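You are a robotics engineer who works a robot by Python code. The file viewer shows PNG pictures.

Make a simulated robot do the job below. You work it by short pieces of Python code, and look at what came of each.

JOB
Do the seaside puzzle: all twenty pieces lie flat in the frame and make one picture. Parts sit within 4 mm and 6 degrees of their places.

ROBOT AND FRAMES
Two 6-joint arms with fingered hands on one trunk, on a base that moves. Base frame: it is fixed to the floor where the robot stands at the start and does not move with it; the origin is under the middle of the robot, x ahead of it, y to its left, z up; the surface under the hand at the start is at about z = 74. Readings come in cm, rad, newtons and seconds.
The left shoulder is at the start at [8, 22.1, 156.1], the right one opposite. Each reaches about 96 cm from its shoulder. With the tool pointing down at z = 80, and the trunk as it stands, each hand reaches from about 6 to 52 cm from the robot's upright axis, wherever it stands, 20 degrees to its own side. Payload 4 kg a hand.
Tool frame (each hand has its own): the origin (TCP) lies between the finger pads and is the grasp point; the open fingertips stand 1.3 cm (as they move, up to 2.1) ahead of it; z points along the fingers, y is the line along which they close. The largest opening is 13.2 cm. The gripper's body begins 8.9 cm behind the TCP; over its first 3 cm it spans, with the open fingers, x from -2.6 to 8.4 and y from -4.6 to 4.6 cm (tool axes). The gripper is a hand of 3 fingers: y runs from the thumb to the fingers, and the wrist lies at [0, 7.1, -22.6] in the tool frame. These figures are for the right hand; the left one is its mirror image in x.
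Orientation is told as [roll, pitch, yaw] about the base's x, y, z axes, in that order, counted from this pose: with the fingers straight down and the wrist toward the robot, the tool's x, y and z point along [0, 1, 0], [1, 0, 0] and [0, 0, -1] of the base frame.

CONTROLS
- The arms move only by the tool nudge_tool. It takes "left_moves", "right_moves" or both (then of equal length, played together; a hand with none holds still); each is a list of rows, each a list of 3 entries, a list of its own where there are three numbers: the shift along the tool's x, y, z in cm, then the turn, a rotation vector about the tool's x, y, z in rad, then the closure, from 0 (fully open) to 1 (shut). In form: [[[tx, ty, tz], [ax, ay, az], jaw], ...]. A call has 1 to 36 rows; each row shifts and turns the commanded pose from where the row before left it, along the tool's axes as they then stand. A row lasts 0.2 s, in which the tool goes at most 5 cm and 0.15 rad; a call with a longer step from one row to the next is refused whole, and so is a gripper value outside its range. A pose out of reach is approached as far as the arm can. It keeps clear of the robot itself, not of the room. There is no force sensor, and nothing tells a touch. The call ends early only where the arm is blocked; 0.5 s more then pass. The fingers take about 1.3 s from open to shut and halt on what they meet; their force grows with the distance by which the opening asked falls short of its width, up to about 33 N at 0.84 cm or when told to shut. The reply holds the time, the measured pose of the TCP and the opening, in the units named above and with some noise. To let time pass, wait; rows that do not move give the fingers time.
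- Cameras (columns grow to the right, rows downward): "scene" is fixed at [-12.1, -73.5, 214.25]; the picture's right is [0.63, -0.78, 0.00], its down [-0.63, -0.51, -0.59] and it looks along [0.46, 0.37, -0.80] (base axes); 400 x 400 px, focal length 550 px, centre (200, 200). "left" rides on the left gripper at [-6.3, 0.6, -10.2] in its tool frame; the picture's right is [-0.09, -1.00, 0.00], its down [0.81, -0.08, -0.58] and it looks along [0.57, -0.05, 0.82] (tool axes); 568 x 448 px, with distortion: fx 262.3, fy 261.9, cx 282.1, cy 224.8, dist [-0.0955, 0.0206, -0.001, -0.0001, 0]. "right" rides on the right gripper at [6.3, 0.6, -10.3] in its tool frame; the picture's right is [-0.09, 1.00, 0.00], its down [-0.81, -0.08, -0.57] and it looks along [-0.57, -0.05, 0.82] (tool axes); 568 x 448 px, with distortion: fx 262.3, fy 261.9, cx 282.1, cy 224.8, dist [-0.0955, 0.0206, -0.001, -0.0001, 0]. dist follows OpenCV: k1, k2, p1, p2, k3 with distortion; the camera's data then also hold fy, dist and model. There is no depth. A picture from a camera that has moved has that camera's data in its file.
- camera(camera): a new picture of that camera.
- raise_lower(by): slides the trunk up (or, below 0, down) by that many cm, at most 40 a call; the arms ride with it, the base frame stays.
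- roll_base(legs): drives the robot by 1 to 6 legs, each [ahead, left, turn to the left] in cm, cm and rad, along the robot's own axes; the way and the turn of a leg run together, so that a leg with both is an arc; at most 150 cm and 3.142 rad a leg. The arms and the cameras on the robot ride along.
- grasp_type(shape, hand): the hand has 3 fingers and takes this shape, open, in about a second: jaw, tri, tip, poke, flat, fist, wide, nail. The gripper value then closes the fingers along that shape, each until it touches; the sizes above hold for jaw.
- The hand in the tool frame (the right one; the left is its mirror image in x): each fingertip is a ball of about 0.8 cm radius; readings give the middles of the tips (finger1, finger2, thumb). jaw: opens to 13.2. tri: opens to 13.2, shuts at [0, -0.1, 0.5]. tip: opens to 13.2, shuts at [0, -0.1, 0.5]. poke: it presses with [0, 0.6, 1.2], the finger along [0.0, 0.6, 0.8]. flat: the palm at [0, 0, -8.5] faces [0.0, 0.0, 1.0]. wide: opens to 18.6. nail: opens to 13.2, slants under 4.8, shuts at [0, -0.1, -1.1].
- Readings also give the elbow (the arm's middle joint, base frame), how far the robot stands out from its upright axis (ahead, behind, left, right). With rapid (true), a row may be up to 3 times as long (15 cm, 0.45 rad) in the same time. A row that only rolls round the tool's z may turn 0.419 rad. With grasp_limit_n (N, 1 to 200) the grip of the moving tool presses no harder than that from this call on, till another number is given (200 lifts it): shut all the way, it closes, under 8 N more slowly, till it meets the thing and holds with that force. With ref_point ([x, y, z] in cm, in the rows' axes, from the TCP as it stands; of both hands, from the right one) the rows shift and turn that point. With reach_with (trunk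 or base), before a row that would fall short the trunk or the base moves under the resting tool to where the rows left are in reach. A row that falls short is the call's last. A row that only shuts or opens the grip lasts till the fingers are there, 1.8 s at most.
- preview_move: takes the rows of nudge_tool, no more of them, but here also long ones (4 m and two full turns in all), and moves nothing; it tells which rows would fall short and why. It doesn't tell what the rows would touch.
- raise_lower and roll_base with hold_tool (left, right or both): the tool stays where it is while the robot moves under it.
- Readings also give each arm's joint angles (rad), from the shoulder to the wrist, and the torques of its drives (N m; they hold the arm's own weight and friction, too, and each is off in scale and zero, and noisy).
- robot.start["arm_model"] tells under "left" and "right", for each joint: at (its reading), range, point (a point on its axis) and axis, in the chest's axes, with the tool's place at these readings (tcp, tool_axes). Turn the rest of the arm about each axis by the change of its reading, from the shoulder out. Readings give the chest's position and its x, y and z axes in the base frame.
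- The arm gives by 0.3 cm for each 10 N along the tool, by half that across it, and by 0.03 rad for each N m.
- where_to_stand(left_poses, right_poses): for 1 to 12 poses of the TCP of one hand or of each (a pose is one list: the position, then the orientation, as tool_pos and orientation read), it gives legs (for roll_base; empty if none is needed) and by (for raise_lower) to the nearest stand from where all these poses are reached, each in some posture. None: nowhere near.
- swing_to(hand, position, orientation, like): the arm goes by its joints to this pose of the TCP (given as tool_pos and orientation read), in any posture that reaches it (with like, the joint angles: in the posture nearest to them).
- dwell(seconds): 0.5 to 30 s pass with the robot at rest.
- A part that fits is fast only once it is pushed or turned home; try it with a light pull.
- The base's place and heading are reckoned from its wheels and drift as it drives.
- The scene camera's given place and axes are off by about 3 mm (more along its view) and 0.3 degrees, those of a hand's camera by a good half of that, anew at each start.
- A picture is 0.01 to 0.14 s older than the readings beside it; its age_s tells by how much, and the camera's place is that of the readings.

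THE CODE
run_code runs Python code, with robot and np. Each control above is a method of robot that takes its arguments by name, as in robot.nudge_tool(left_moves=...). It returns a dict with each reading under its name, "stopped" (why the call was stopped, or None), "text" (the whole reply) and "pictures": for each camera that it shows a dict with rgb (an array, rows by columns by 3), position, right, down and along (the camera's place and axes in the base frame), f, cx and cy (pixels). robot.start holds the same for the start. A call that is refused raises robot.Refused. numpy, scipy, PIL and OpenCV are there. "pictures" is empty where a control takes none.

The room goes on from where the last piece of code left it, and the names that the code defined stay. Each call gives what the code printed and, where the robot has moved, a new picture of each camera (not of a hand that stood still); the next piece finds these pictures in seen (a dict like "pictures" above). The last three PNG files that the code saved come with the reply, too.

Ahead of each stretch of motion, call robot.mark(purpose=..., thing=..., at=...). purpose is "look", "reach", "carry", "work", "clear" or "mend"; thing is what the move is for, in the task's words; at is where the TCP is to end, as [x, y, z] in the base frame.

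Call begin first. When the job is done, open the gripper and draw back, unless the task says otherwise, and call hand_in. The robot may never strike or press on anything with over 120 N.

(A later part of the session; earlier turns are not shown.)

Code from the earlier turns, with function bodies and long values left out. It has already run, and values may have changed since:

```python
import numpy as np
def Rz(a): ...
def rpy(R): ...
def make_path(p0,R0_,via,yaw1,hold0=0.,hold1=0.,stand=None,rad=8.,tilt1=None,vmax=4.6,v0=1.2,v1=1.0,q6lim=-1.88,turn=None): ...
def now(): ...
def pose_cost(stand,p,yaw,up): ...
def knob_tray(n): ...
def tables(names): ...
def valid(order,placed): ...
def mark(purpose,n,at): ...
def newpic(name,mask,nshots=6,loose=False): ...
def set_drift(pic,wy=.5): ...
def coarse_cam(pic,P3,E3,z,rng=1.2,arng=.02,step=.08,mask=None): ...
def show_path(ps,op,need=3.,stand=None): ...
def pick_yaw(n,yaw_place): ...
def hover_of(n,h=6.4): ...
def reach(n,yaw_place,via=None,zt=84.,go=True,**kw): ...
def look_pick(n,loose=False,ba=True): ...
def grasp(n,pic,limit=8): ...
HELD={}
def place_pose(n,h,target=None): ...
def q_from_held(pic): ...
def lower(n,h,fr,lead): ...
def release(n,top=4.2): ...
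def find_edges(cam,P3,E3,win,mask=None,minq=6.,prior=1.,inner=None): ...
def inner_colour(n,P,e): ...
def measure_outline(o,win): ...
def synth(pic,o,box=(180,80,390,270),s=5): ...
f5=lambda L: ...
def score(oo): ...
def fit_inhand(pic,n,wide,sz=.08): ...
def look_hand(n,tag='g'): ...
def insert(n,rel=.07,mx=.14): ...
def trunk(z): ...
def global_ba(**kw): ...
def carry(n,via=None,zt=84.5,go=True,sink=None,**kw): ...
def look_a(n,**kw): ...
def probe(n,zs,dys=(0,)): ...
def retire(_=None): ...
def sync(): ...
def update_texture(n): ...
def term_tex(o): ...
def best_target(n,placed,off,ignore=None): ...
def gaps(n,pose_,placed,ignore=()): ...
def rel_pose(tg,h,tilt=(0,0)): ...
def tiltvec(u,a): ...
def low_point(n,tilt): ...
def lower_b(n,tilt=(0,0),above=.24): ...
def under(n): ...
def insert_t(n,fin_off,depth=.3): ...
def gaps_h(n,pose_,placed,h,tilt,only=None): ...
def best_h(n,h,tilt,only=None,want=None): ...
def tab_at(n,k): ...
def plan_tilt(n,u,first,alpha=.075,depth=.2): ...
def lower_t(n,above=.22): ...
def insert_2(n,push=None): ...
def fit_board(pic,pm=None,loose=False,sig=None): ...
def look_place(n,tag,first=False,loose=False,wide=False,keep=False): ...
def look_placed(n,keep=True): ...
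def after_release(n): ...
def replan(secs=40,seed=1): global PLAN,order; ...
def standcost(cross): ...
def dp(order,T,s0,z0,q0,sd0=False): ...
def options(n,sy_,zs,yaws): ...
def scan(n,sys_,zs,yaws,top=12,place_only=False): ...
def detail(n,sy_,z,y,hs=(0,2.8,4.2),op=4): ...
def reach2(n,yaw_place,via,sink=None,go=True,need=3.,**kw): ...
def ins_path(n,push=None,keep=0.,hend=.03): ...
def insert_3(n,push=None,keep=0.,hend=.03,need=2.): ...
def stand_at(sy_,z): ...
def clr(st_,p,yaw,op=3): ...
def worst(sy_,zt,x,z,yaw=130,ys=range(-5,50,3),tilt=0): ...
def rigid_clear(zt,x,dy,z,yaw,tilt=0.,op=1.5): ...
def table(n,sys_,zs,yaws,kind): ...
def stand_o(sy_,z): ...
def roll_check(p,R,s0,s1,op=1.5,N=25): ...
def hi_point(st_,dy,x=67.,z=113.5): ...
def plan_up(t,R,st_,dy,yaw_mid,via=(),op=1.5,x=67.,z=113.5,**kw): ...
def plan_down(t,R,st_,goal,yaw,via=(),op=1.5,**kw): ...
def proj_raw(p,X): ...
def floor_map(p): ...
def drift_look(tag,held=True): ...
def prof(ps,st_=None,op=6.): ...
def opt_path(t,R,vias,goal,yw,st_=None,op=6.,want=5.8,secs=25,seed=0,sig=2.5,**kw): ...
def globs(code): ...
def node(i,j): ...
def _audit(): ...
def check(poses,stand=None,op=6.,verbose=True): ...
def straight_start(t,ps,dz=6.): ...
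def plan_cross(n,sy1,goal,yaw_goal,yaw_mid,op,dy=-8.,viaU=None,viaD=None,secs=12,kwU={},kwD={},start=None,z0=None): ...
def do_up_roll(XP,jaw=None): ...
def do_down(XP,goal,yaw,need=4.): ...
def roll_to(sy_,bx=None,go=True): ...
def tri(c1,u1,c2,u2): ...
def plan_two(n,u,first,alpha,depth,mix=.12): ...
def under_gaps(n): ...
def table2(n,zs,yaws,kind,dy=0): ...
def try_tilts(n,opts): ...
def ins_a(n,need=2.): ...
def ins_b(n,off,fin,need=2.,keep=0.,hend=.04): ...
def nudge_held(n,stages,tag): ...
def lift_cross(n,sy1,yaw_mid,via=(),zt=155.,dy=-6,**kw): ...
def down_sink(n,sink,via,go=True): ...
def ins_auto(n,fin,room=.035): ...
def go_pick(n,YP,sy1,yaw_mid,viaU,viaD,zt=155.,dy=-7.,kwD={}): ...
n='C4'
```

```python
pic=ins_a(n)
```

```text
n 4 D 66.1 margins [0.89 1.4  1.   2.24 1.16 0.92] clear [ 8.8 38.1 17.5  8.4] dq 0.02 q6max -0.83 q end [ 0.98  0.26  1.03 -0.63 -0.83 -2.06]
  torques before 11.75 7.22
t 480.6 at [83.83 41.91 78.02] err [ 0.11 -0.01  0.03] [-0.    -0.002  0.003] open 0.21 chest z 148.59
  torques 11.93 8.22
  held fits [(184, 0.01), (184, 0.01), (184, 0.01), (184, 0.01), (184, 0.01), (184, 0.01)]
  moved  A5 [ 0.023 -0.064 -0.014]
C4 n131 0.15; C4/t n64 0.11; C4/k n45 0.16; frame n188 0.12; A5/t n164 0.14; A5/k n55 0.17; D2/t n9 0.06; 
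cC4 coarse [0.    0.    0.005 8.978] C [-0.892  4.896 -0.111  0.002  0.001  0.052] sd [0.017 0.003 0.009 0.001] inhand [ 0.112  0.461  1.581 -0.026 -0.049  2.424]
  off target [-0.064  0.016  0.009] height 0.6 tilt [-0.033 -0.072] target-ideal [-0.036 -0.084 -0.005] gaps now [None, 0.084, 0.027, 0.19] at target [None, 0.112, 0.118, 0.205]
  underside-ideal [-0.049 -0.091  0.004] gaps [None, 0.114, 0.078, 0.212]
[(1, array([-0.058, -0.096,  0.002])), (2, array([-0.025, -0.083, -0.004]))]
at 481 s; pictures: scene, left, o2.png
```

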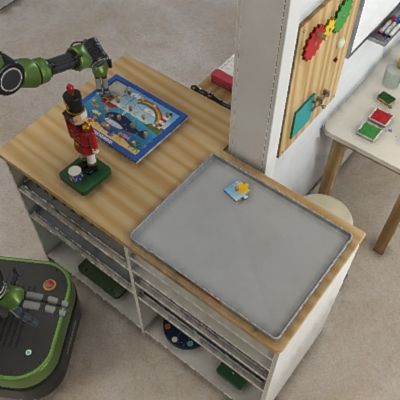

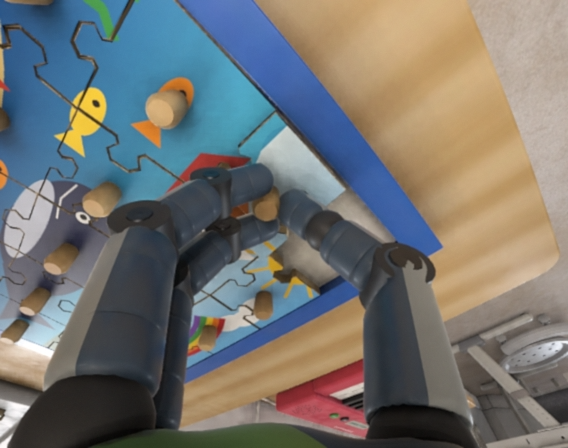

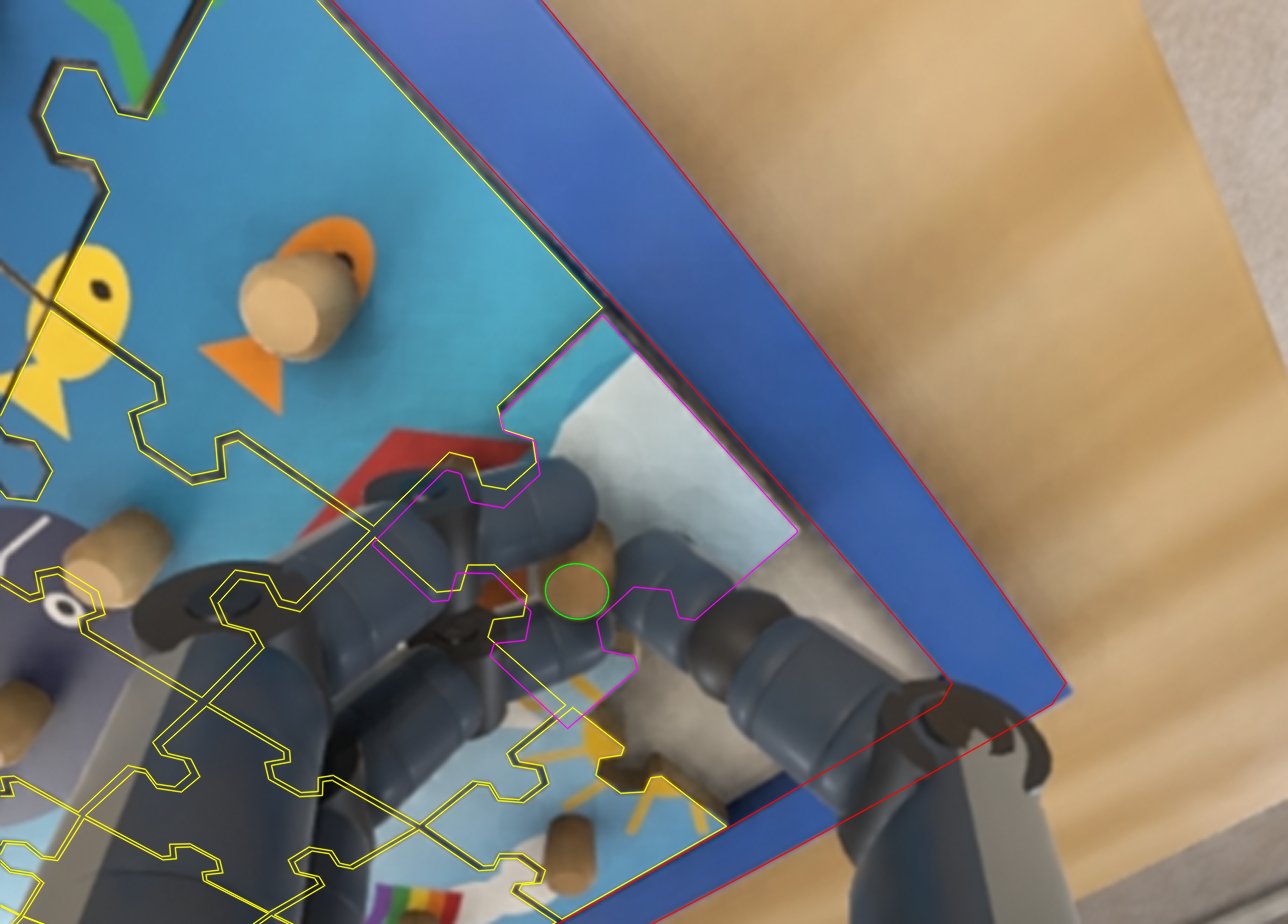

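```python
pic=ins_b(n,(-.053,-.093,.002),(-.07,-.11,0))
```

```text
n 5 D 67.6 margins [0.89 1.41 0.89 2.21 1.14 0.94] clear [ 8.1 36.8 17.2  8.6] dq 0.03 q6max -0.83 q end [ 0.96  0.33  0.92 -0.65 -0.87 -2.06]
  torques before 11.93 8.22
t 482.0 at [83.99 41.86 77.21] err [ 0.05  0.04 -0.3 ] [-0.001 -0.003 -0.004] open 0.22 chest z 148.59
  torques 12.08 7.43
  held fits [(180, 0.01), (180, 0.02), (180, 0.02), (180, 0.01), (180, 0.01), (180, 0.01)]
  moved  A5 [-0.049 -0.044  0.004]
C4 n133 0.22; C4/t n64 0.10; C4/k n48 0.21; frame n188 0.13; A5/t n166 0.11; A5/k n54 0.14; D2/t n36 0.09; 
sC4 coarse [-0.16   0.     0.005  9.315] C [-0.821  4.955 -0.031  0.003  0.001  0.054] sd [0.016 0.003 0.009 0.001] inhand [ 0.109  0.463  1.568 -0.026 -0.046  2.427]
  off target [ 0.025 -0.02   0.001] height 0.05 tilt [-0.     0.001] target-ideal [-0.081 -0.094 -0.   ] gaps now [None, 0.099, 0.103, 0.245] at target [None, 0.114, 0.114, 0.225]
at 482 s; pictures: scene, left, o2.png
```

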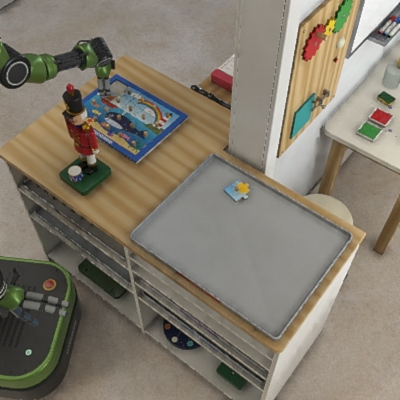

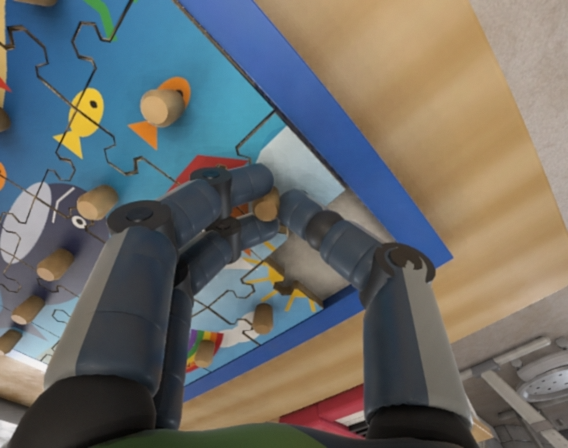

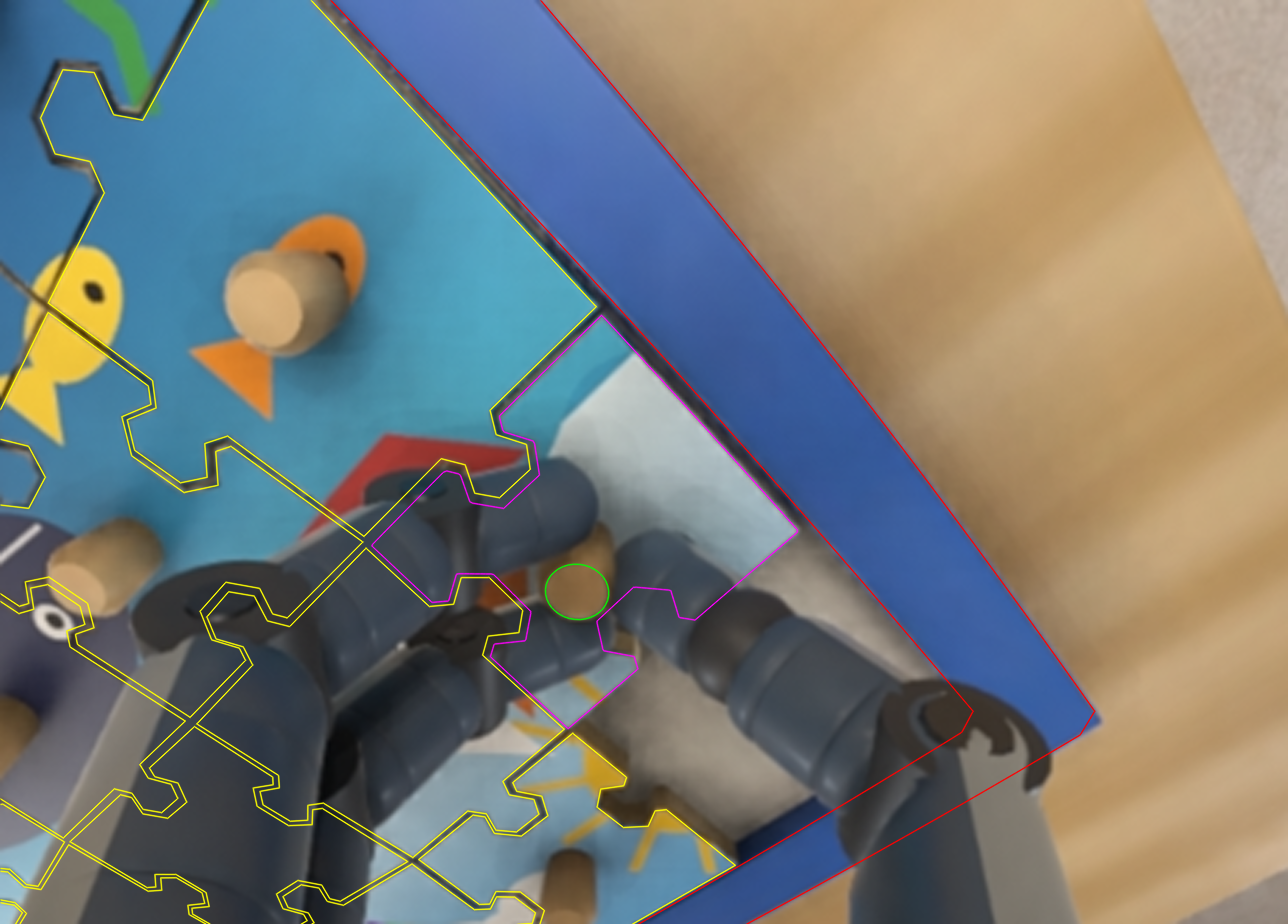

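```python
release(n); after_release(n)
ys=list(range(-180,-105,10))+[105,120,135,150,165]
table('A2',[-20,-15,-10,-5,0],[155,148,143,138],ys,'pick')
table('A2',[42,46,50],[150,145,141,137],ys,'place')
```

```text
moved  A5 [0.016 0.034 0.011] C4 [ 0.016  0.088 -0.022]
frame n209 0.09; A5/t n179 0.10; A5/k n52 0.17; D2/t n132 0.07; C4 n69 0.10; C4/t n169 0.09; C4/k n55 0.15; 
rC4 C [-0.834  4.871  0.022 -0.     0.002  0.053] piece-ideal [-0.041 -0.027 -0.021] height 0.01+-0.03 tilt [0.003 0.001] gaps [None, 0.079, 0.076, 0.107]
release shift in tool [-0.056 -0.069] -0.022
D5 -0.01 -0.01 +0.008  D4 -0.00 -0.05 +0.000  B2 -0.01 -0.01 +0.003  C1 -0.02 -0.07 +0.003  A1 -0.04 -0.07 -0.003  A4 -0.02 -0.13 +0.008  D3 -0.05 -0.11 +0.004  A3 -0.09 -0.07 +0.003  B1 -0.12 -0.11 -0.004  B3 -0.05 -0.11 +0.005  B4 -0.04 -0.08 -0.000  D1 -0.12 -0.05 +0.002  C3 -0.09 -0.07 -0.000  C2 -0.06 -0.12 -0.009  B5 -0.02 -0.16 +0.002  A5 -0.08 -0.03 +0.001  D2 -0.07 -0.10 +0.006  C5 -0.04 -0.04 +0.003  C4 -0.04 -0.03 -0.021
A2 pick dl -78  yaws [-180, -170, -160, -150, -140, -130, -120, -110, 105, 120, 135, 150, 165]
z 155 sy -20   -    -    -    -    -    -    -    -    -   0.7  0.4  0.5   - 
z 155 sy -15   -    -    -    -    -    -    -    -    -   0.5  0.4  0.7   - 
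z 155 sy -10   -    -    -    -    -    -    -    -   0.8  0.5  0.5   -    - 
z 155 sy  -5   -    -    -    -    -    -    -    -   1.0  0.8   -    -    - 
z 155 sy   0   -    -    -    -    -    -    -    -   1.4   -    -    -    - 
z 148 sy -20  0.0  0.0  0.0  0.2  0.8   -    -    -    -   0.0  0.0  0.0  0.0
z 148 sy -15  0.0  0.0  0.0  0.4  1.0   -    -    -    -   0.0  0.0  0.0  0.0
z 148 sy -10  0.0  0.0  0.4  0.8   -    -    -    -   0.2  0.0  0.0  0.0  0.0
z 148 sy  -5  0.1  0.6   -    -    -    -    -    -   0.0  0.0  0.0  0.0  0.0
z 148 sy   0  0.9   -    -    -    -    -    -    -   0.0  0.0  0.0  0.0  0.2
z 143 sy -20  0.0  0.0  0.0  0.0  0.7   -    -    -    -   0.0  0.0  0.0  0.0
z 143 sy -15  0.0  0.0  0.0  0.3   -    -    -    -    -   0.0  0.0  0.0  0.0
z 143 sy -10  0.0  0.0  0.1  0.6   -    -    -    -   0.5  0.0  0.0  0.0  0.0
z 143 sy  -5  0.0  0.0  0.3   -    -    -    -    -   0.0  0.0  0.0  0.0  0.0
z 143 sy   0  0.0  0.0  0.5   -    -    -    -    -   0.0  0.0  0.0  0.0  0.0
z 138 sy -20  0.0  0.0  0.1   -    -    -    -    -    -   0.2  0.0  0.0  0.0
z 138 sy -15  0.0  0.0  0.5   -    -    -    -    -    -   0.0  0.0  0.0  0.0
z 138 sy -10  0.0  0.2   -    -    -    -    -    -   0.9  0.0  0.0  0.0  0.0
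z 138 sy  -5  0.0  0.5   -    -    -    -    -    -   0.0  0.0  0.0  0.0  0.0
z 138 sy   0  0.2   -    -    -    -    -    -    -   0.0  0.0  0.0  0.0  0.0
A2 place dl -78  yaws [-180, -170, -160, -150, -140, -130, -120, -110, 105, 120, 135, 150, 165]
z 145 sy  42   -    -   0.1  0.0  0.1  0.5  0.9   -    -    -   0.6  0.1  0.0
z 145 sy  46   -   0.7  0.0  0.0  0.2  0.5   -    -    -    -   0.4  0.0  0.0
z 145 sy  50   -   0.1  0.0  0.0  0.4  0.7   -    -    -   0.9  0.3  0.0  0.2
z 141 sy  42   -    -   0.0  0.0  0.0  0.0  0.7  1.3  0.7  0.0  0.0  0.0  0.0
z 141 sy  46   -    -   0.0  0.0  0.0  0.0  0.0  0.2  0.5  0.0  0.0  0.0  0.0
z 141 sy  50   -   0.0  0.0  0.0  0.0  0.0  0.0  0.4  0.3  0.0  0.0  0.0  0.4
z 137 sy  42   -    -   0.6  1.1  1.5  1.6  1.5  1.2  0.0  0.0  0.0  0.0  0.0
z 137 sy  46   -    -   0.0  0.0  0.0  0.0  0.0  0.0  0.0  0.0  0.0  0.0  0.0
z 137 sy  50   -   0.2  0.0  0.0  0.0  0.0  0.0  0.0  0.0  0.0  0.0  0.0  0.8
at 484 s; pictures: scene, left, o3.png
```

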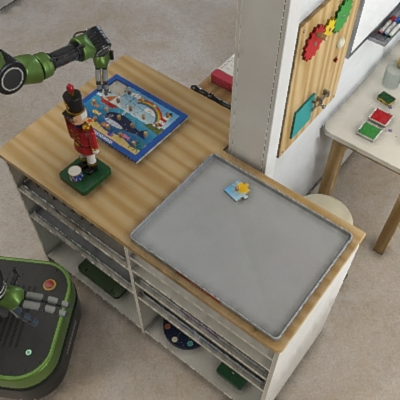

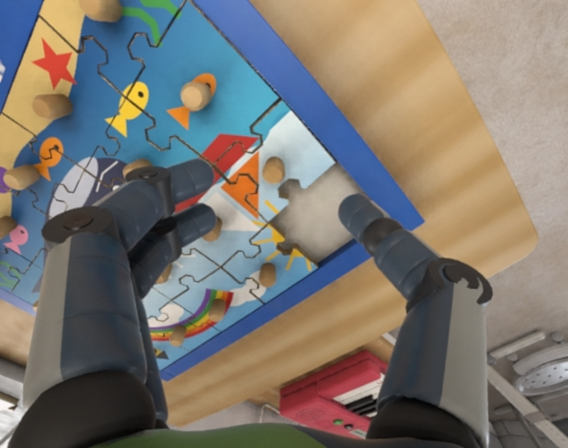

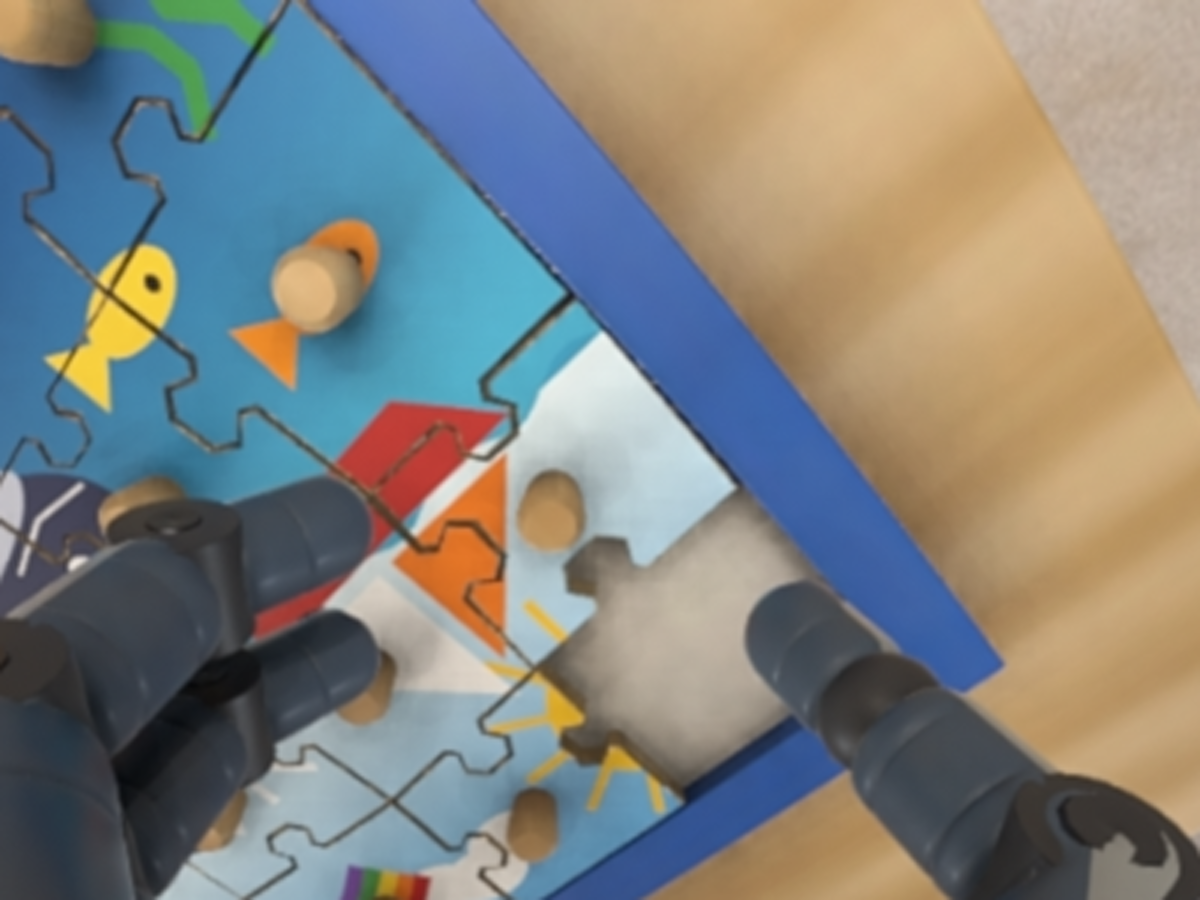

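```python
n='A2'; YP=np.radians(-155)
print(hover_of(n),np.degrees(pick_yaw(n,YP)))
XP0=plan_cross(n,-16,hover_of(n)+[0,0,7.5],pick_yaw(n,YP),-143,6.,dy=-7,viaU=[[76,39.,103.]],viaD=[[72,-22,104]],z0=154.8,secs=8)
for z in (154.8,151,147.3):
    s=stand_o(-16,z)
    Rg=XP0['R']
    hv=hover_of(n)+[0,0,z-147.3]
    ps=make_path(hv+[0,0,3],Rz(pick_yaw(n,YP)-rpy(Rg)[2])@Rg,[hv],pick_yaw(n,YP),stand=s)
    check(ps[-1:],s,op=6.)
s=stand_o(-16,147.3); check([(hover_of(n)-[0,0,4.6],ps[-1][1])],s,op=6.)
```

```text
[ 75.18885936 -20.91784482  81.56008035] -79.64885381938628
UP tries 54 via [[74.7, 37.4, 101.9]] len 33 tilt 0.00 n 10 D 63.4 margins [0.92 1.13 0.25 2.23 0.14 0.61] clear [ 8.6 36.2 28.6  3.5] dq 0.17 q6max -1.03 q end [ 0.64 -0.01  2.32 -0.63 -1.86 -2.4 ]
[9.1 8.9 8.6 8.7 8.8 9.1 9.7 9.7 9.2 9.3]
ROLL [ 6.  19.3 33.3  3.7]
DOWN tries 58 via [[69.0, -23.7, 102.7]] len 29 tilt 0.00 n 10 D 65.3 margins [1.   1.14 0.31 2.15 0.17 0.68] clear [35.3  6.4 28.6  3.7] dq 0.18 q6max -1.69 q end [ 0.87  0.33  1.09 -0.64 -1.69 -1.18]
[37.8 37.7 37.5 37.3 36.8 36.  35.6 35.4 35.3 35.3]
n 1 D 65.3 margins [1.   1.48 1.05 2.22 0.32 1.82] clear [35.3  6.4 28.6  9.3] dq 0.00 q6max -1.69 q end [ 0.87  0.33  1.09 -0.64 -1.69 -1.18]
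n 1 D 65.3 margins [1.   1.48 1.05 2.22 0.32 1.82] clear [35.2  6.4 24.8  9.3] dq 0.00 q6max -1.69 q end [ 0.87  0.33  1.09 -0.64 -1.69 -1.18]
n 1 D 65.3 margins [1.   1.48 1.05 2.22 0.32 1.82] clear [34.3  6.4 21.1  9.3] dq 0.00 q6max -1.69 q end [ 0.87  0.33  1.09 -0.64 -1.69 -1.18]
n 1 D 68.4 margins [1.   1.54 0.82 2.22 0.46 1.93] clear [34.2  6.4 16.5 10.3] dq 0.00 q6max -1.55 q end [ 0.87  0.39  0.85 -0.64 -1.55 -1.07]
at 484 s; pictures: none, as the robot has not moved
```

```python
XP=go_pick(n,YP,-16,yaw_mid=-143,viaU=[[75.5,38.5,102.5]],viaD=[[69.5,-23.,102.7]])
ps=reach2(n,YP,[[69.5,-23.,102.7]],sink=147.5,go=False,rad=16.,hold1=1.,v0=1.6)
```

```text
trunk 154.98 tcp [83.99, 41.85, 87.93]
UP  tilt 0.00 n 9 D 62.8 margins [0.92 1.13 0.25 2.23 0.15 0.61] clear [ 9.1 36.7 29.4  3.5] dq 0.19 q6max -1.05 q end [ 0.64 -0.01  2.31 -0.63 -1.86 -2.39]
[ 6.2 19.3 33.4  3.6]
t 488.0 at [ 66.63  33.39 114.85] err [-0.05  0.14 -0.15] [-0.001  0.005  0.002] open 5.86 chest z 155.04
roll dx -0.7 dy -60.3 leg 50.73 -32.54 heading -1.0138
t 492.0 base [6.0, -22.95, -1.06] stand_w [  8.627 -22.387  -1.008 154.96 ] tcp [63.19, -27.13, 114.89]
n 10 D 65.1 margins [0.99 1.14 0.31 2.15 0.17 0.68] clear [35.3  6.4 28.6  3.7] dq 0.17 q6max -1.68 q end [ 0.87  0.31  1.1  -0.65 -1.68 -1.19]
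tilt 0.00
n 2 D 68.2 margins [0.99 1.46 0.84 2.21 0.32 1.81] clear [34.3  6.4 16.6  9. ] dq 0.23 q6max -1.55 q end [ 0.87  0.37  0.88 -0.64 -1.55 -1.09]
at 492 s; pictures: scene, right, left
```

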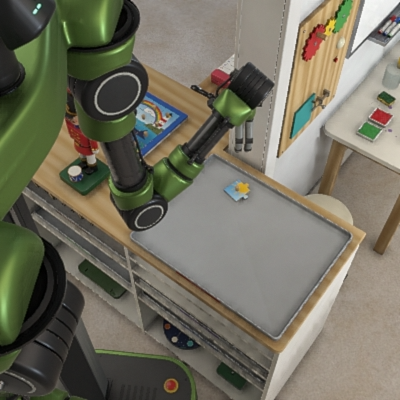

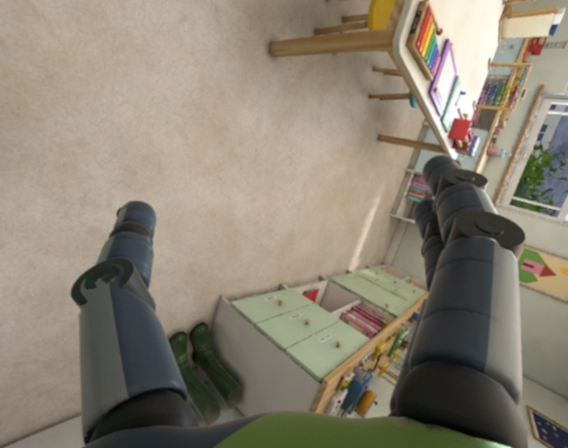

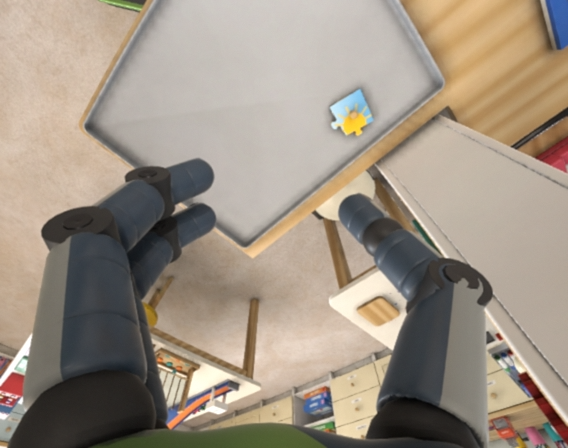

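```python
pl=seen['left']; 
import cv2
def px2plane(pl,u,v,z):
    K=np.array([[262.3,0,282.1],[0,261.9,224.8],[0,0,1]]); xy=cv2.undistortPoints(np.array([[[u,v]]],float),K,np.array([-0.0955,0.0206,-0.001,-0.0001,0]))[0,0]
    d=xy[0]*np.array(pl['right'])+xy[1]*np.array(pl['down'])+np.array(pl['along']); p0=np.array(pl['position']); return p0+d*(z-p0[2])/d[2]
k=px2plane(pl,353,117,76.5); print(k,hover_of(n)); print('wall foot',px2plane(pl,376,167,74.5),px2plane(pl,441,116,74.5))
assert np.linalg.norm(k[:2]-hover_of(n)[:2])<2
ps=reach2(n,YP,[[69.5,-23.,102.7]],sink=147.5,go=True,rad=16.,hold1=1.,v0=1.6)
pic=look_pick(n,loose=True)
```

```text
[ 75.13075651 -21.7295767   76.5       ] [ 75.18885936 -20.91784482  81.56008035]
wall foot [ 87.07042103 -24.7321248   74.5       ] [87.79247897 -9.69858947 74.5       ]
n 10 D 65.1 margins [0.99 1.14 0.31 2.15 0.17 0.68] clear [35.3  6.4 28.6  3.7] dq 0.17 q6max -1.68 q end [ 0.87  0.31  1.1  -0.65 -1.68 -1.19]
tilt 0.00
n 2 D 68.2 margins [0.99 1.46 0.84 2.21 0.32 1.81] clear [34.3  6.4 16.6  9. ] dq 0.23 q6max -1.55 q end [ 0.87  0.37  0.88 -0.64 -1.55 -1.09]
t 494.5 at [ 75.15 -20.79  89.19] err [-0.04  0.13  0.17] [0.    0.004 0.   ] open 5.86 chest z 155.08
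trunk 147.39 tcp [75.19, -20.67, 81.5]
BA 15s size [5.806 6.21 ] g [0.133] z [75.16] mount [0.211 0.004 0.175 0.002 0.004 0.002] F [79.693 34.038 -0.006] Fz [75.723] Fdim [11.683 15.592  1.973  0.759] c [0.069] Wz [75.788] sd c [0.008] sd g [0.003]
hA2 coarse [ 0.     0.08  -0.01  21.804] C [ 2.472  4.373  0.047  0.    -0.     0.056] tex 260 K [ 0.03 -0.03]
A2 n267 0.13; A2/k n53 0.41; 
knob in tool [0.13 0.08 6.4 ]
at 496 s; pictures: scene, right, left, o1.png
```

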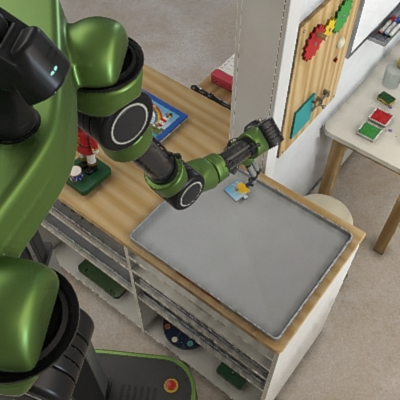

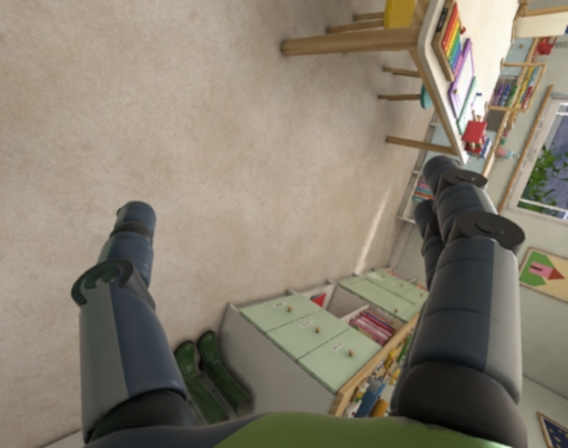

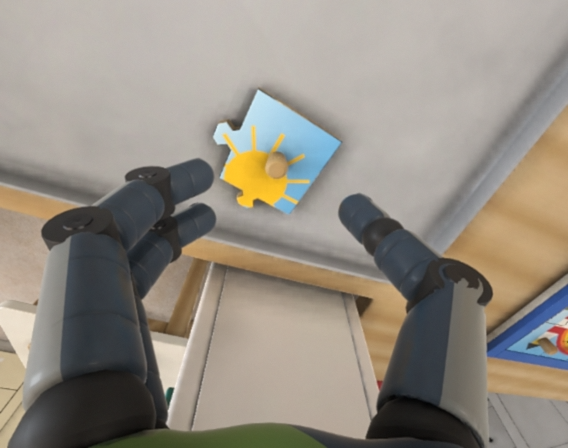

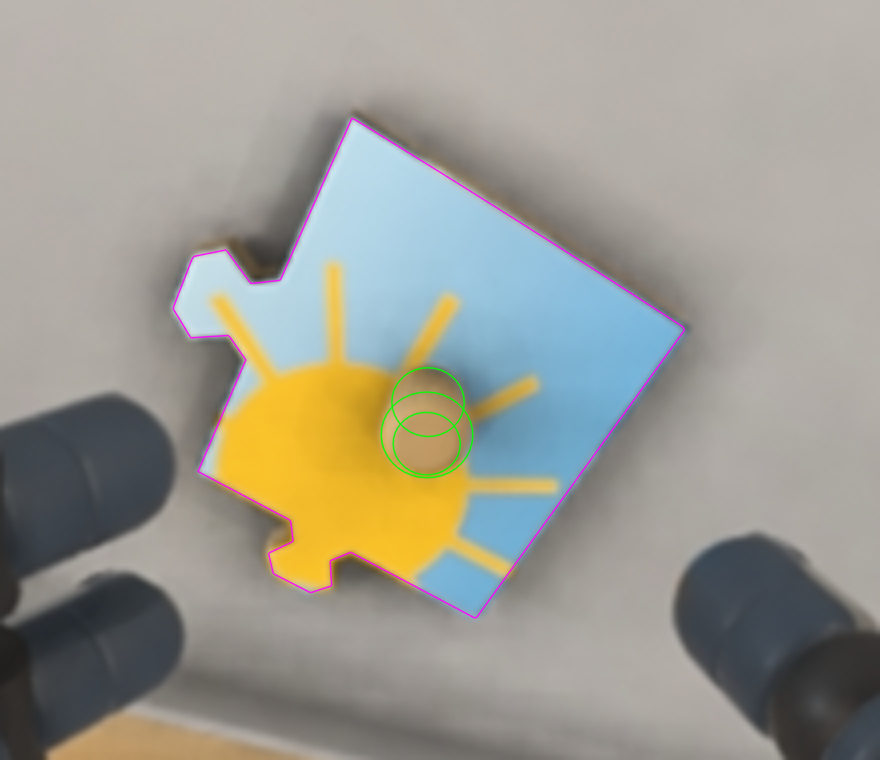

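```python
grasp(n,pic); print(HELD['c'])
```

```text
n 5 D 68.1 margins [0.99 1.47 0.85 2.22 0.35 1.83] clear [34.7  6.4 16.6  9.2] dq 0.06 q6max -1.55 q end [ 0.88  0.37  0.88 -0.64 -1.55 -1.09]
t 499.8 grip 0.42 [[-1.26, 1.09, 0.53], [1.2, 0.72, 0.44], [-0.04, -0.91, 0.28]] torques 12.9 7.13
  held fits [(231, 0.06), (231, 0.07), (231, 0.06), (230, 0.06), (230, 0.06), (137, -0.02)]
A2 n163 0.18; A2/t n111 0.13; A2/k n46 0.33; 
inhand [ 0.084  0.412  1.701  0.    -0.032  2.686]
[-0.02202478  0.30881215  1.69948932]
at 500 s; pictures: scene, left, o1.png
```

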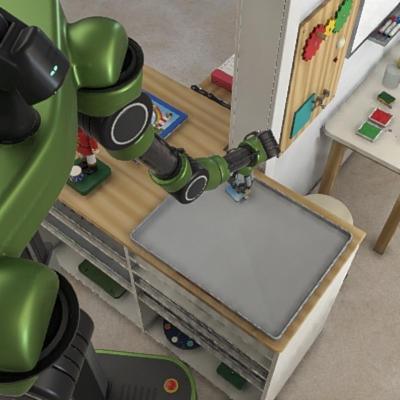

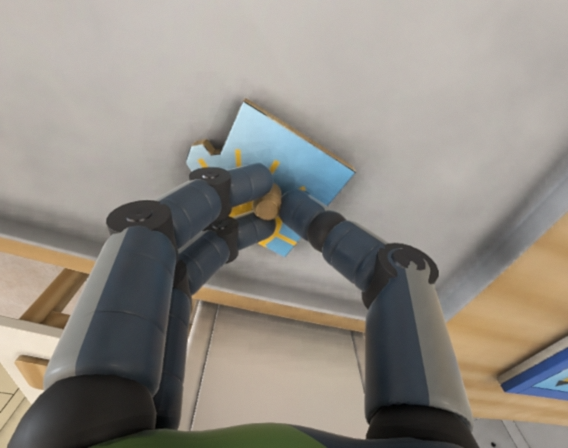

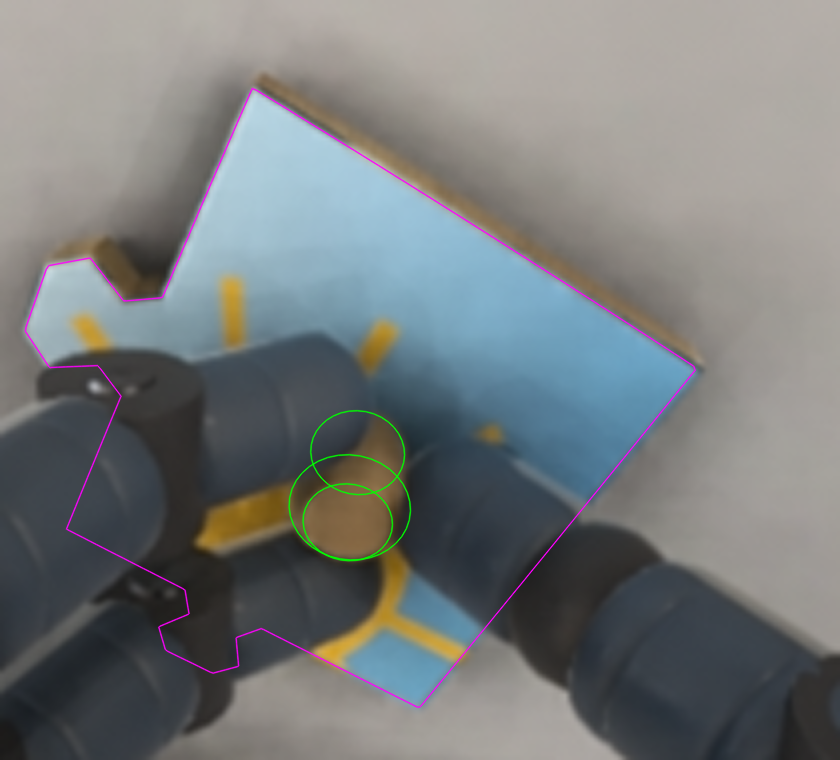

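```python
h,Rh=place_pose(n,2.8); t,R=now(); mark('carry',n,h-[0,0,2.8]); print(np.degrees(rpy(Rh)))
pic=lift_cross(n,47,-143,via=[[t[0]-3,t[1]-1,100.]],zt=155.,v0=1.4,rad=16.)
probe(n,[147,145,143,141])
```

```text
[  -0.7979368    -1.65307103 -157.37809122]
trunk 155.03 tcp [75.21, -20.63, 84.55]
UP  tilt 0.00 n 10 D 66.5 margins [1.   1.15 0.25 2.16 0.15 0.58] clear [35.7  7.2 25.7  3.9] dq 0.21 q6max -1.58 q end [ 0.66 -0.    2.32 -0.62 -1.86 -2.42]
[ 5.  19.1 33.5  4. ]
t 503.9 at [ 63.47 -26.87 115.64] err [-0.11 -0.14  0.14] [-0.001  0.001  0.003] open 0.43 chest z 154.97
roll dx -0.4 dy 64.0 leg -54.24 33.89 heading -1.0066
t 507.7 base [9.1, 40.58, -1.076] stand_w [  8.446  40.74   -1.023 154.97 ] tcp [66.84, 35.41, 115.78]
  held fits [(233, -0.03), (233, -0.03), (232, -0.03), (232, -0.03), (230, -0.01), (229, -0.01)]
frame n167 0.08; 
coarse [ 0.08  -0.8   -0.015  3.896] C [-0.863  4.505  0.16   0.002 -0.003  0.068] sd [0.089 0.11  0.075 0.001] DR [1.456 0.239 0.055] -> [1.425 0.488 0.061]
dy 0 z 147 n 2 D 71.1 margins [0.9  1.57 0.51 2.36 1.19 0.57] clear [ 9.5 37.5 17.6 12.9] dq 0.24 q6max -0.67 q end [ 0.96  0.6   0.54 -0.5  -0.67 -2.33]
dy 0 z 145 n 2 D 69.8 margins [0.9  1.63 0.68 2.42 1.12 0.52] clear [ 8.8 37.5 17.6 12.4] dq 0.18 q6max -0.77 q end [ 0.96  0.54  0.72 -0.45 -0.77 -2.41]
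dy 0 z 143 n 2 D 68.6 margins [0.9  1.62 0.81 2.45 1.05 0.49] clear [ 8.5 37.5 17.6 12. ] dq 0.15 q6max -0.85 q end [ 0.96  0.5   0.84 -0.41 -0.85 -2.46]
dy 0 z 141 n 2 D 67.4 margins [0.9  1.6  0.91 2.47 0.99 0.46] clear [ 8.5 37.5 17.6 11.8] dq 0.13 q6max -0.92 q end [ 0.96  0.48  0.94 -0.39 -0.92 -2.5 ]
at 508 s; pictures: scene, right, left, o2.png
```

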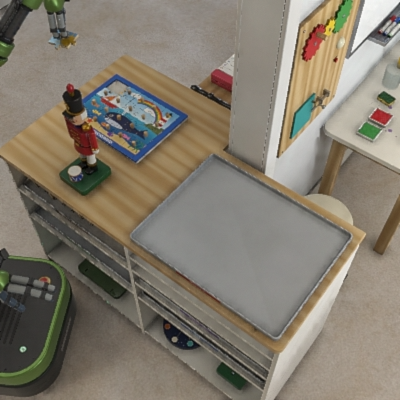

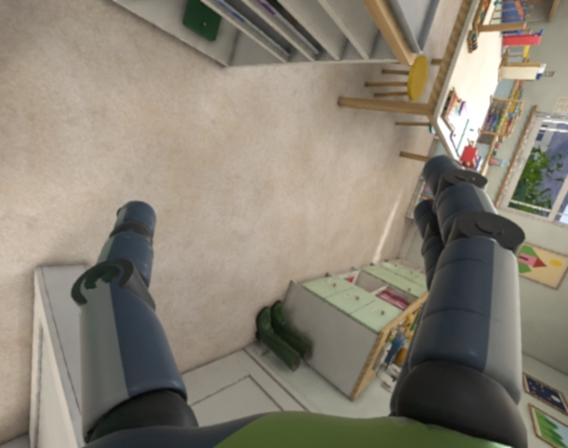

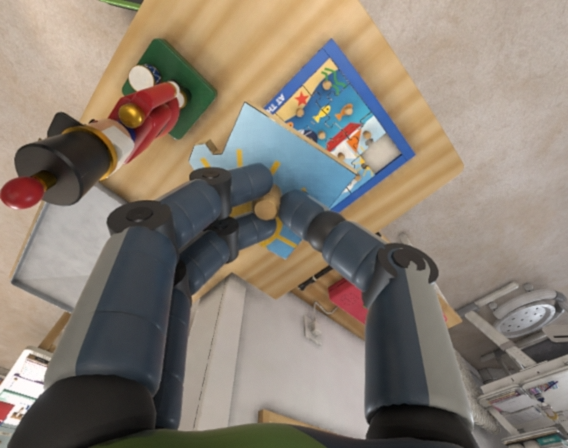

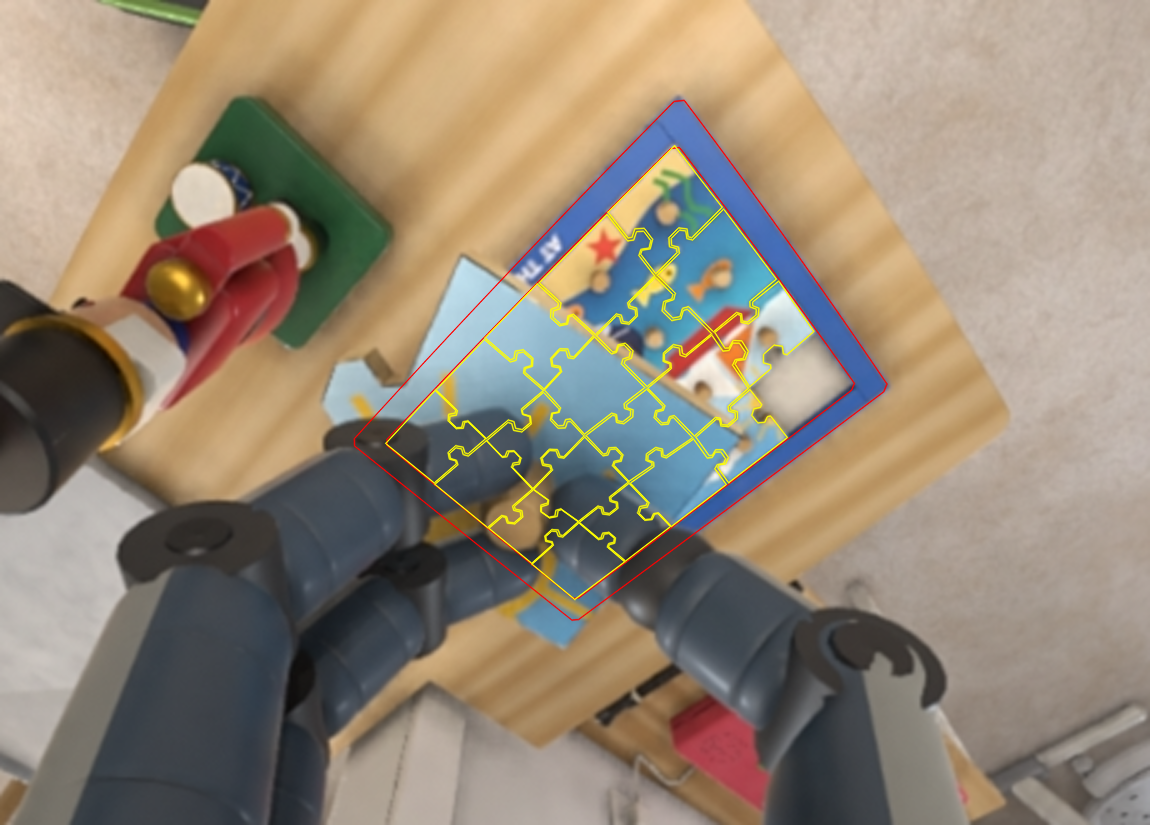

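```python
down_sink(n,142.,[[79,41,106.]],go=True)
look_a(n,loose=True); pic=look_place(n,'a2',wide=True)
try_tilts(n,[((-1,0),[2],.07,.2),((-1,.3),[2],.07,.2),((0,-1),[1],.07,.2),((-1,-1),[1,2],.06,.2)])
```

```text
n 9 D 64.8 margins [0.91 1.16 0.29 2.27 0.2  0.49] clear [12.1 37.8 32.9  4.1] dq 0.20 q6max -0.92 q end [ 0.96  0.39  1.12 -0.4  -0.92 -2.49]
[12.1 12.9 12.6 12.5 12.5 12.3 12.2 12.4 12.3]
sink [12.6 11.4 10.4  9.4  8.8  8.6]
t 510.7 at [90.3  40.81 93.1 ] err [ 0.23  0.21 -0.23] [-0.    -0.004  0.002] open 0.43 chest z 155.02
trunk 142.05 tcp [90.14, 40.81, 80.09]
  held fits [(236, 0.04), (235, 0.04), (235, 0.04), (233, 0.05), (233, 0.03), (89, 0.09)]
A2 n163 0.18; A2/t n108 0.13; A2/k n52 0.37; frame n110 0.04; C5/t n21 0.05; C4 n45 0.23; C4/t n127 0.10; C4/k n53 0.22; 
aA2 coarse [ 0.   -0.16 -0.01  9.13] C [-1.158  6.126  0.033  0.003  0.     0.066] sd [0.013 0.009 0.014 0.001] inhand [ 0.142  0.362  1.688  0.018 -0.11   2.682]
  off target [0.399 0.355 0.007] height 2.76 tilt [ 0.019 -0.113] target-ideal [-0.013 -0.035 -0.001] gaps now [-0.266, -0.415, -0.371, -0.206] at target [0.147, 0.118, 0.102, 0.165]
  held fits [(238, 0.0), (238, 0.0), (236, 0.0), (235, -0.01), (234, 0.0), (100, -0.08)]
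A2 n162 0.18; A2/t n108 0.13; A2/k n52 0.31; frame n109 0.04; C5/t n21 0.06; C4 n46 0.21; C4/t n126 0.10; C4/k n52 0.13; 
a2A2 coarse [0.    0.08  0.    9.443] C [-1.154  6.129  0.029  0.003  0.     0.066] sd [0.012 0.008 0.013 0.001] inhand [ 0.142  0.361  1.687  0.018 -0.11   2.682]
  off target [0.398 0.355 0.008] height 2.76 tilt [ 0.02  -0.113] target-ideal [-0.009 -0.032 -0.001] gaps now [-0.27, -0.416, -0.371, -0.209] at target [0.143, 0.117, 0.102, 0.161]
[(1, array([-0.03 , -0.025,  0.003])), (2, array([-0.017, -0.062, -0.007]))]
(-1, 0) 0.07  stage 1 [-0.008 -0.039 -0.002] gap 0.104 stage 2 [-0.029 -0.024  0.002] gap 0.130 he 0.75 lp 0.30 floor room 0.45 others tabs over top [np.float64(0.02)]
     D 68.1 cl 8.8 margins [0.91 1.57 0.85 2.47 1.11 0.52] q6 -0.88
(-1, 0.3) 0.07  stage 1 [-0.012 -0.047 -0.004] gap 0.108 stage 2 [-0.029 -0.024  0.002] gap 0.130 he 0.74 lp 0.29 floor room 0.44 others tabs over top [np.float64(0.08)]
     D 68.1 cl 8.8 margins [0.9  1.57 0.85 2.48 1.11 0.51] q6 -0.88
(0, -1) 0.07  stage 1 [-0.023 -0.017  0.   ] gap 0.123 stage 2 [-0.016 -0.057 -0.006] gap 0.112 he 0.77 lp 0.31 floor room 0.46 others tabs over top [np.float64(0.04)]
     D 68.1 cl 8.1 margins [0.91 1.64 0.85 2.39 1.08 0.51] q6 -0.89
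(-1, -1) 0.06  stage 1 [-0.009 -0.031 -0.001] gap 0.102 stage 2 [-0.02 -0.05 -0.  ] gap 0.158 he 0.67 lp 0.25 floor room 0.41 others tabs over top []
     D 68.1 cl 8.6 margins [0.91 1.6  0.85 2.42 1.1  0.52] q6 -0.89
at 513 s; pictures: scene, right, left, o2.png
```

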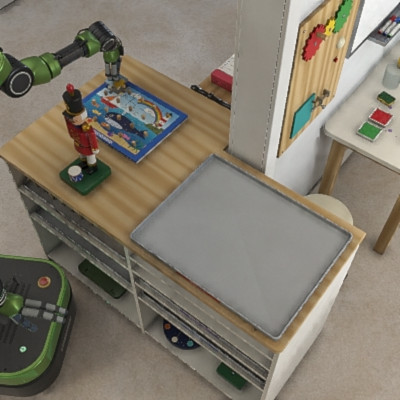

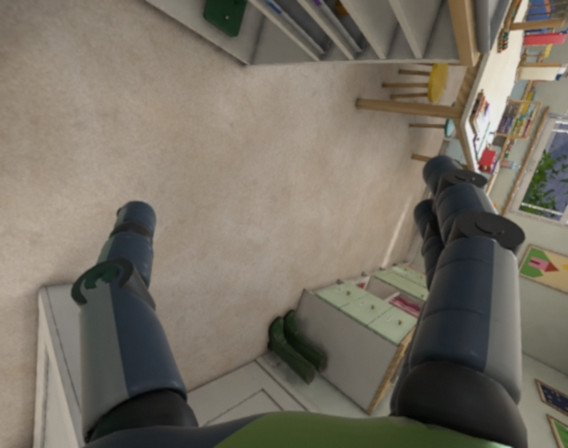

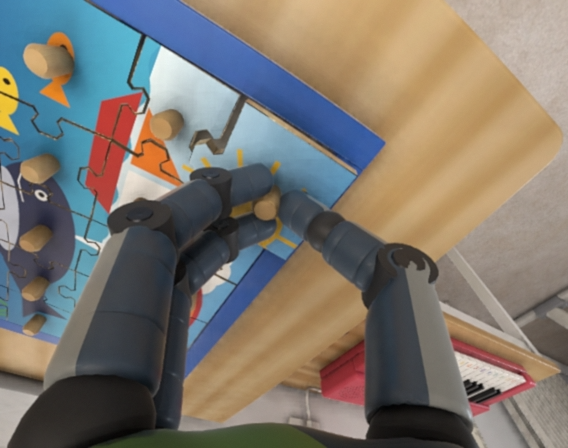

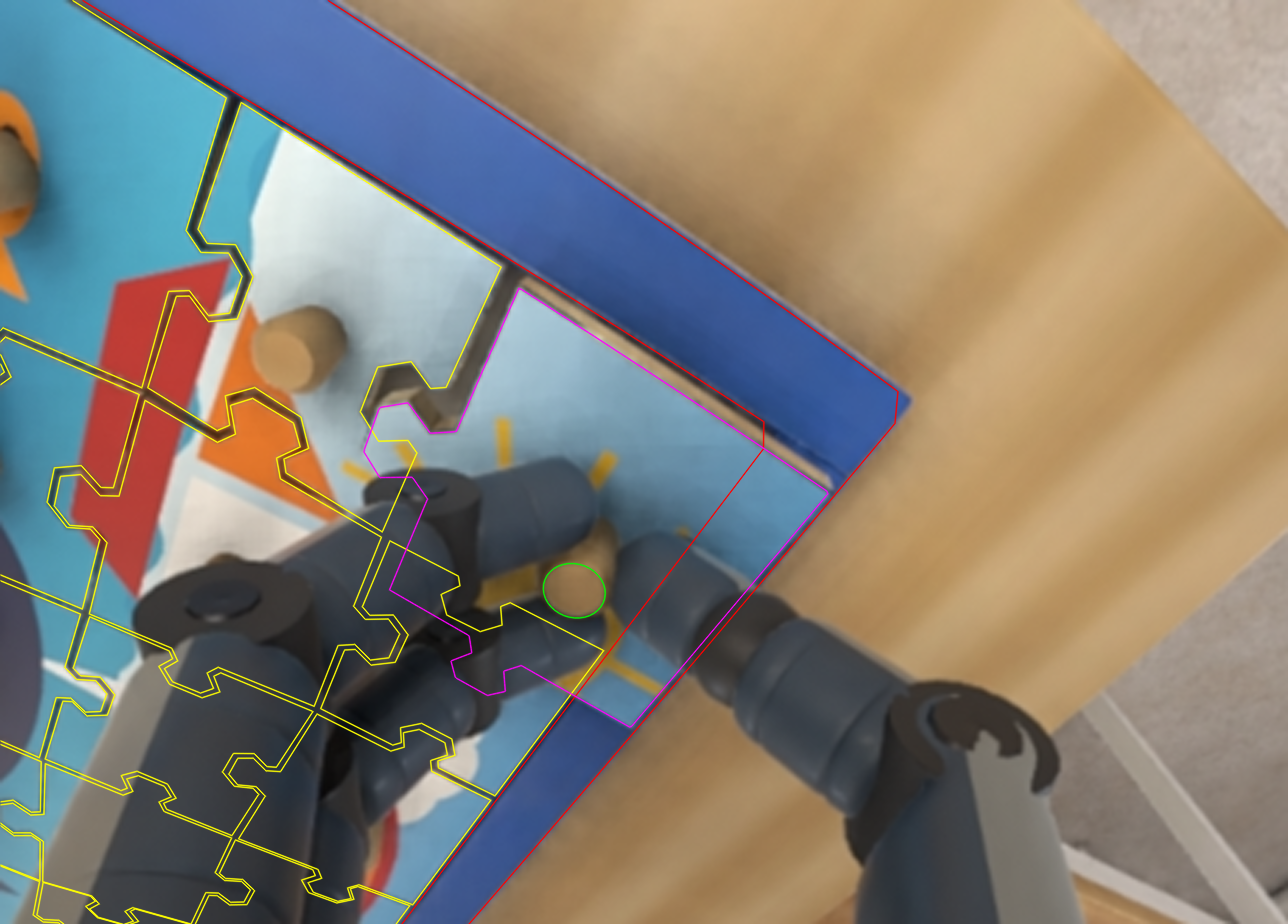

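```python
plan_tilt(n,(-1,.15),[2],.065,.2)
lower_t(n)
pic=look_place(n,'b',wide=True)
plan_tilt(n,*HELD['plan'])
under(n)
```

```text
stage 1 [-0.008 -0.04  -0.003] gap 0.105 stage 2 [-0.029 -0.024  0.002] gap 0.130 he 0.73 lp 0.28 floor room 0.45 others tabs over top [np.float64(0.04)]
n 4 D 66.2 margins [0.9  1.55 0.99 2.48 1.09 0.5 ] clear [ 9.2 38.2 18.5 10.9] dq 0.03 q6max -0.90 q end [ 0.96  0.42  1.03 -0.37 -0.9  -2.49]
t 514.1 at [89.85 40.49 78.61] err [ 0.    0.04 -0.01] [-0.004  0.005 -0.002] open 0.43 chest z 142.05
  torques 16.0 7.84
  held fits [(215, 0.02), (215, 0.02), (215, -0.0), (213, 0.0), (213, 0.0), (213, -0.0)]
A2 n164 0.26; A2/t n108 0.13; A2/k n52 0.31; frame n148 0.06; C5/t n41 0.06; C4 n10 0.21; C4/t n110 0.11; C4/k n55 0.14; 
bA2 coarse [ 0.08   0.    -0.005  9.766] C [-1.155  6.133  0.025  0.001 -0.     0.068] sd [0.01  0.006 0.011 0.001] inhand [ 0.133  0.359  1.679  0.016 -0.11   2.682]
  off target [-0.012 -0.046 -0.001] height 1.21 tilt [-0.016 -0.057] target-ideal [-0.013 -0.03  -0.001] gaps now [0.156, 0.063, 0.091, 0.202] at target [0.148, 0.113, 0.097, 0.16]
  stage 1 [-0.008 -0.038 -0.001] gap 0.101 stage 2 [-0.034 -0.015  0.002] gap 0.131 he 0.73 lp 0.28 floor room 0.45 others tabs over top [np.float64(0.04)]
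  underside off target [ 0.023 -0.049 -0.001] lowest point over neighbours 0.26 gaps [0.116, 0.053, 0.062, 0.213]
at 514 s; pictures: scene, left, o2.png
```

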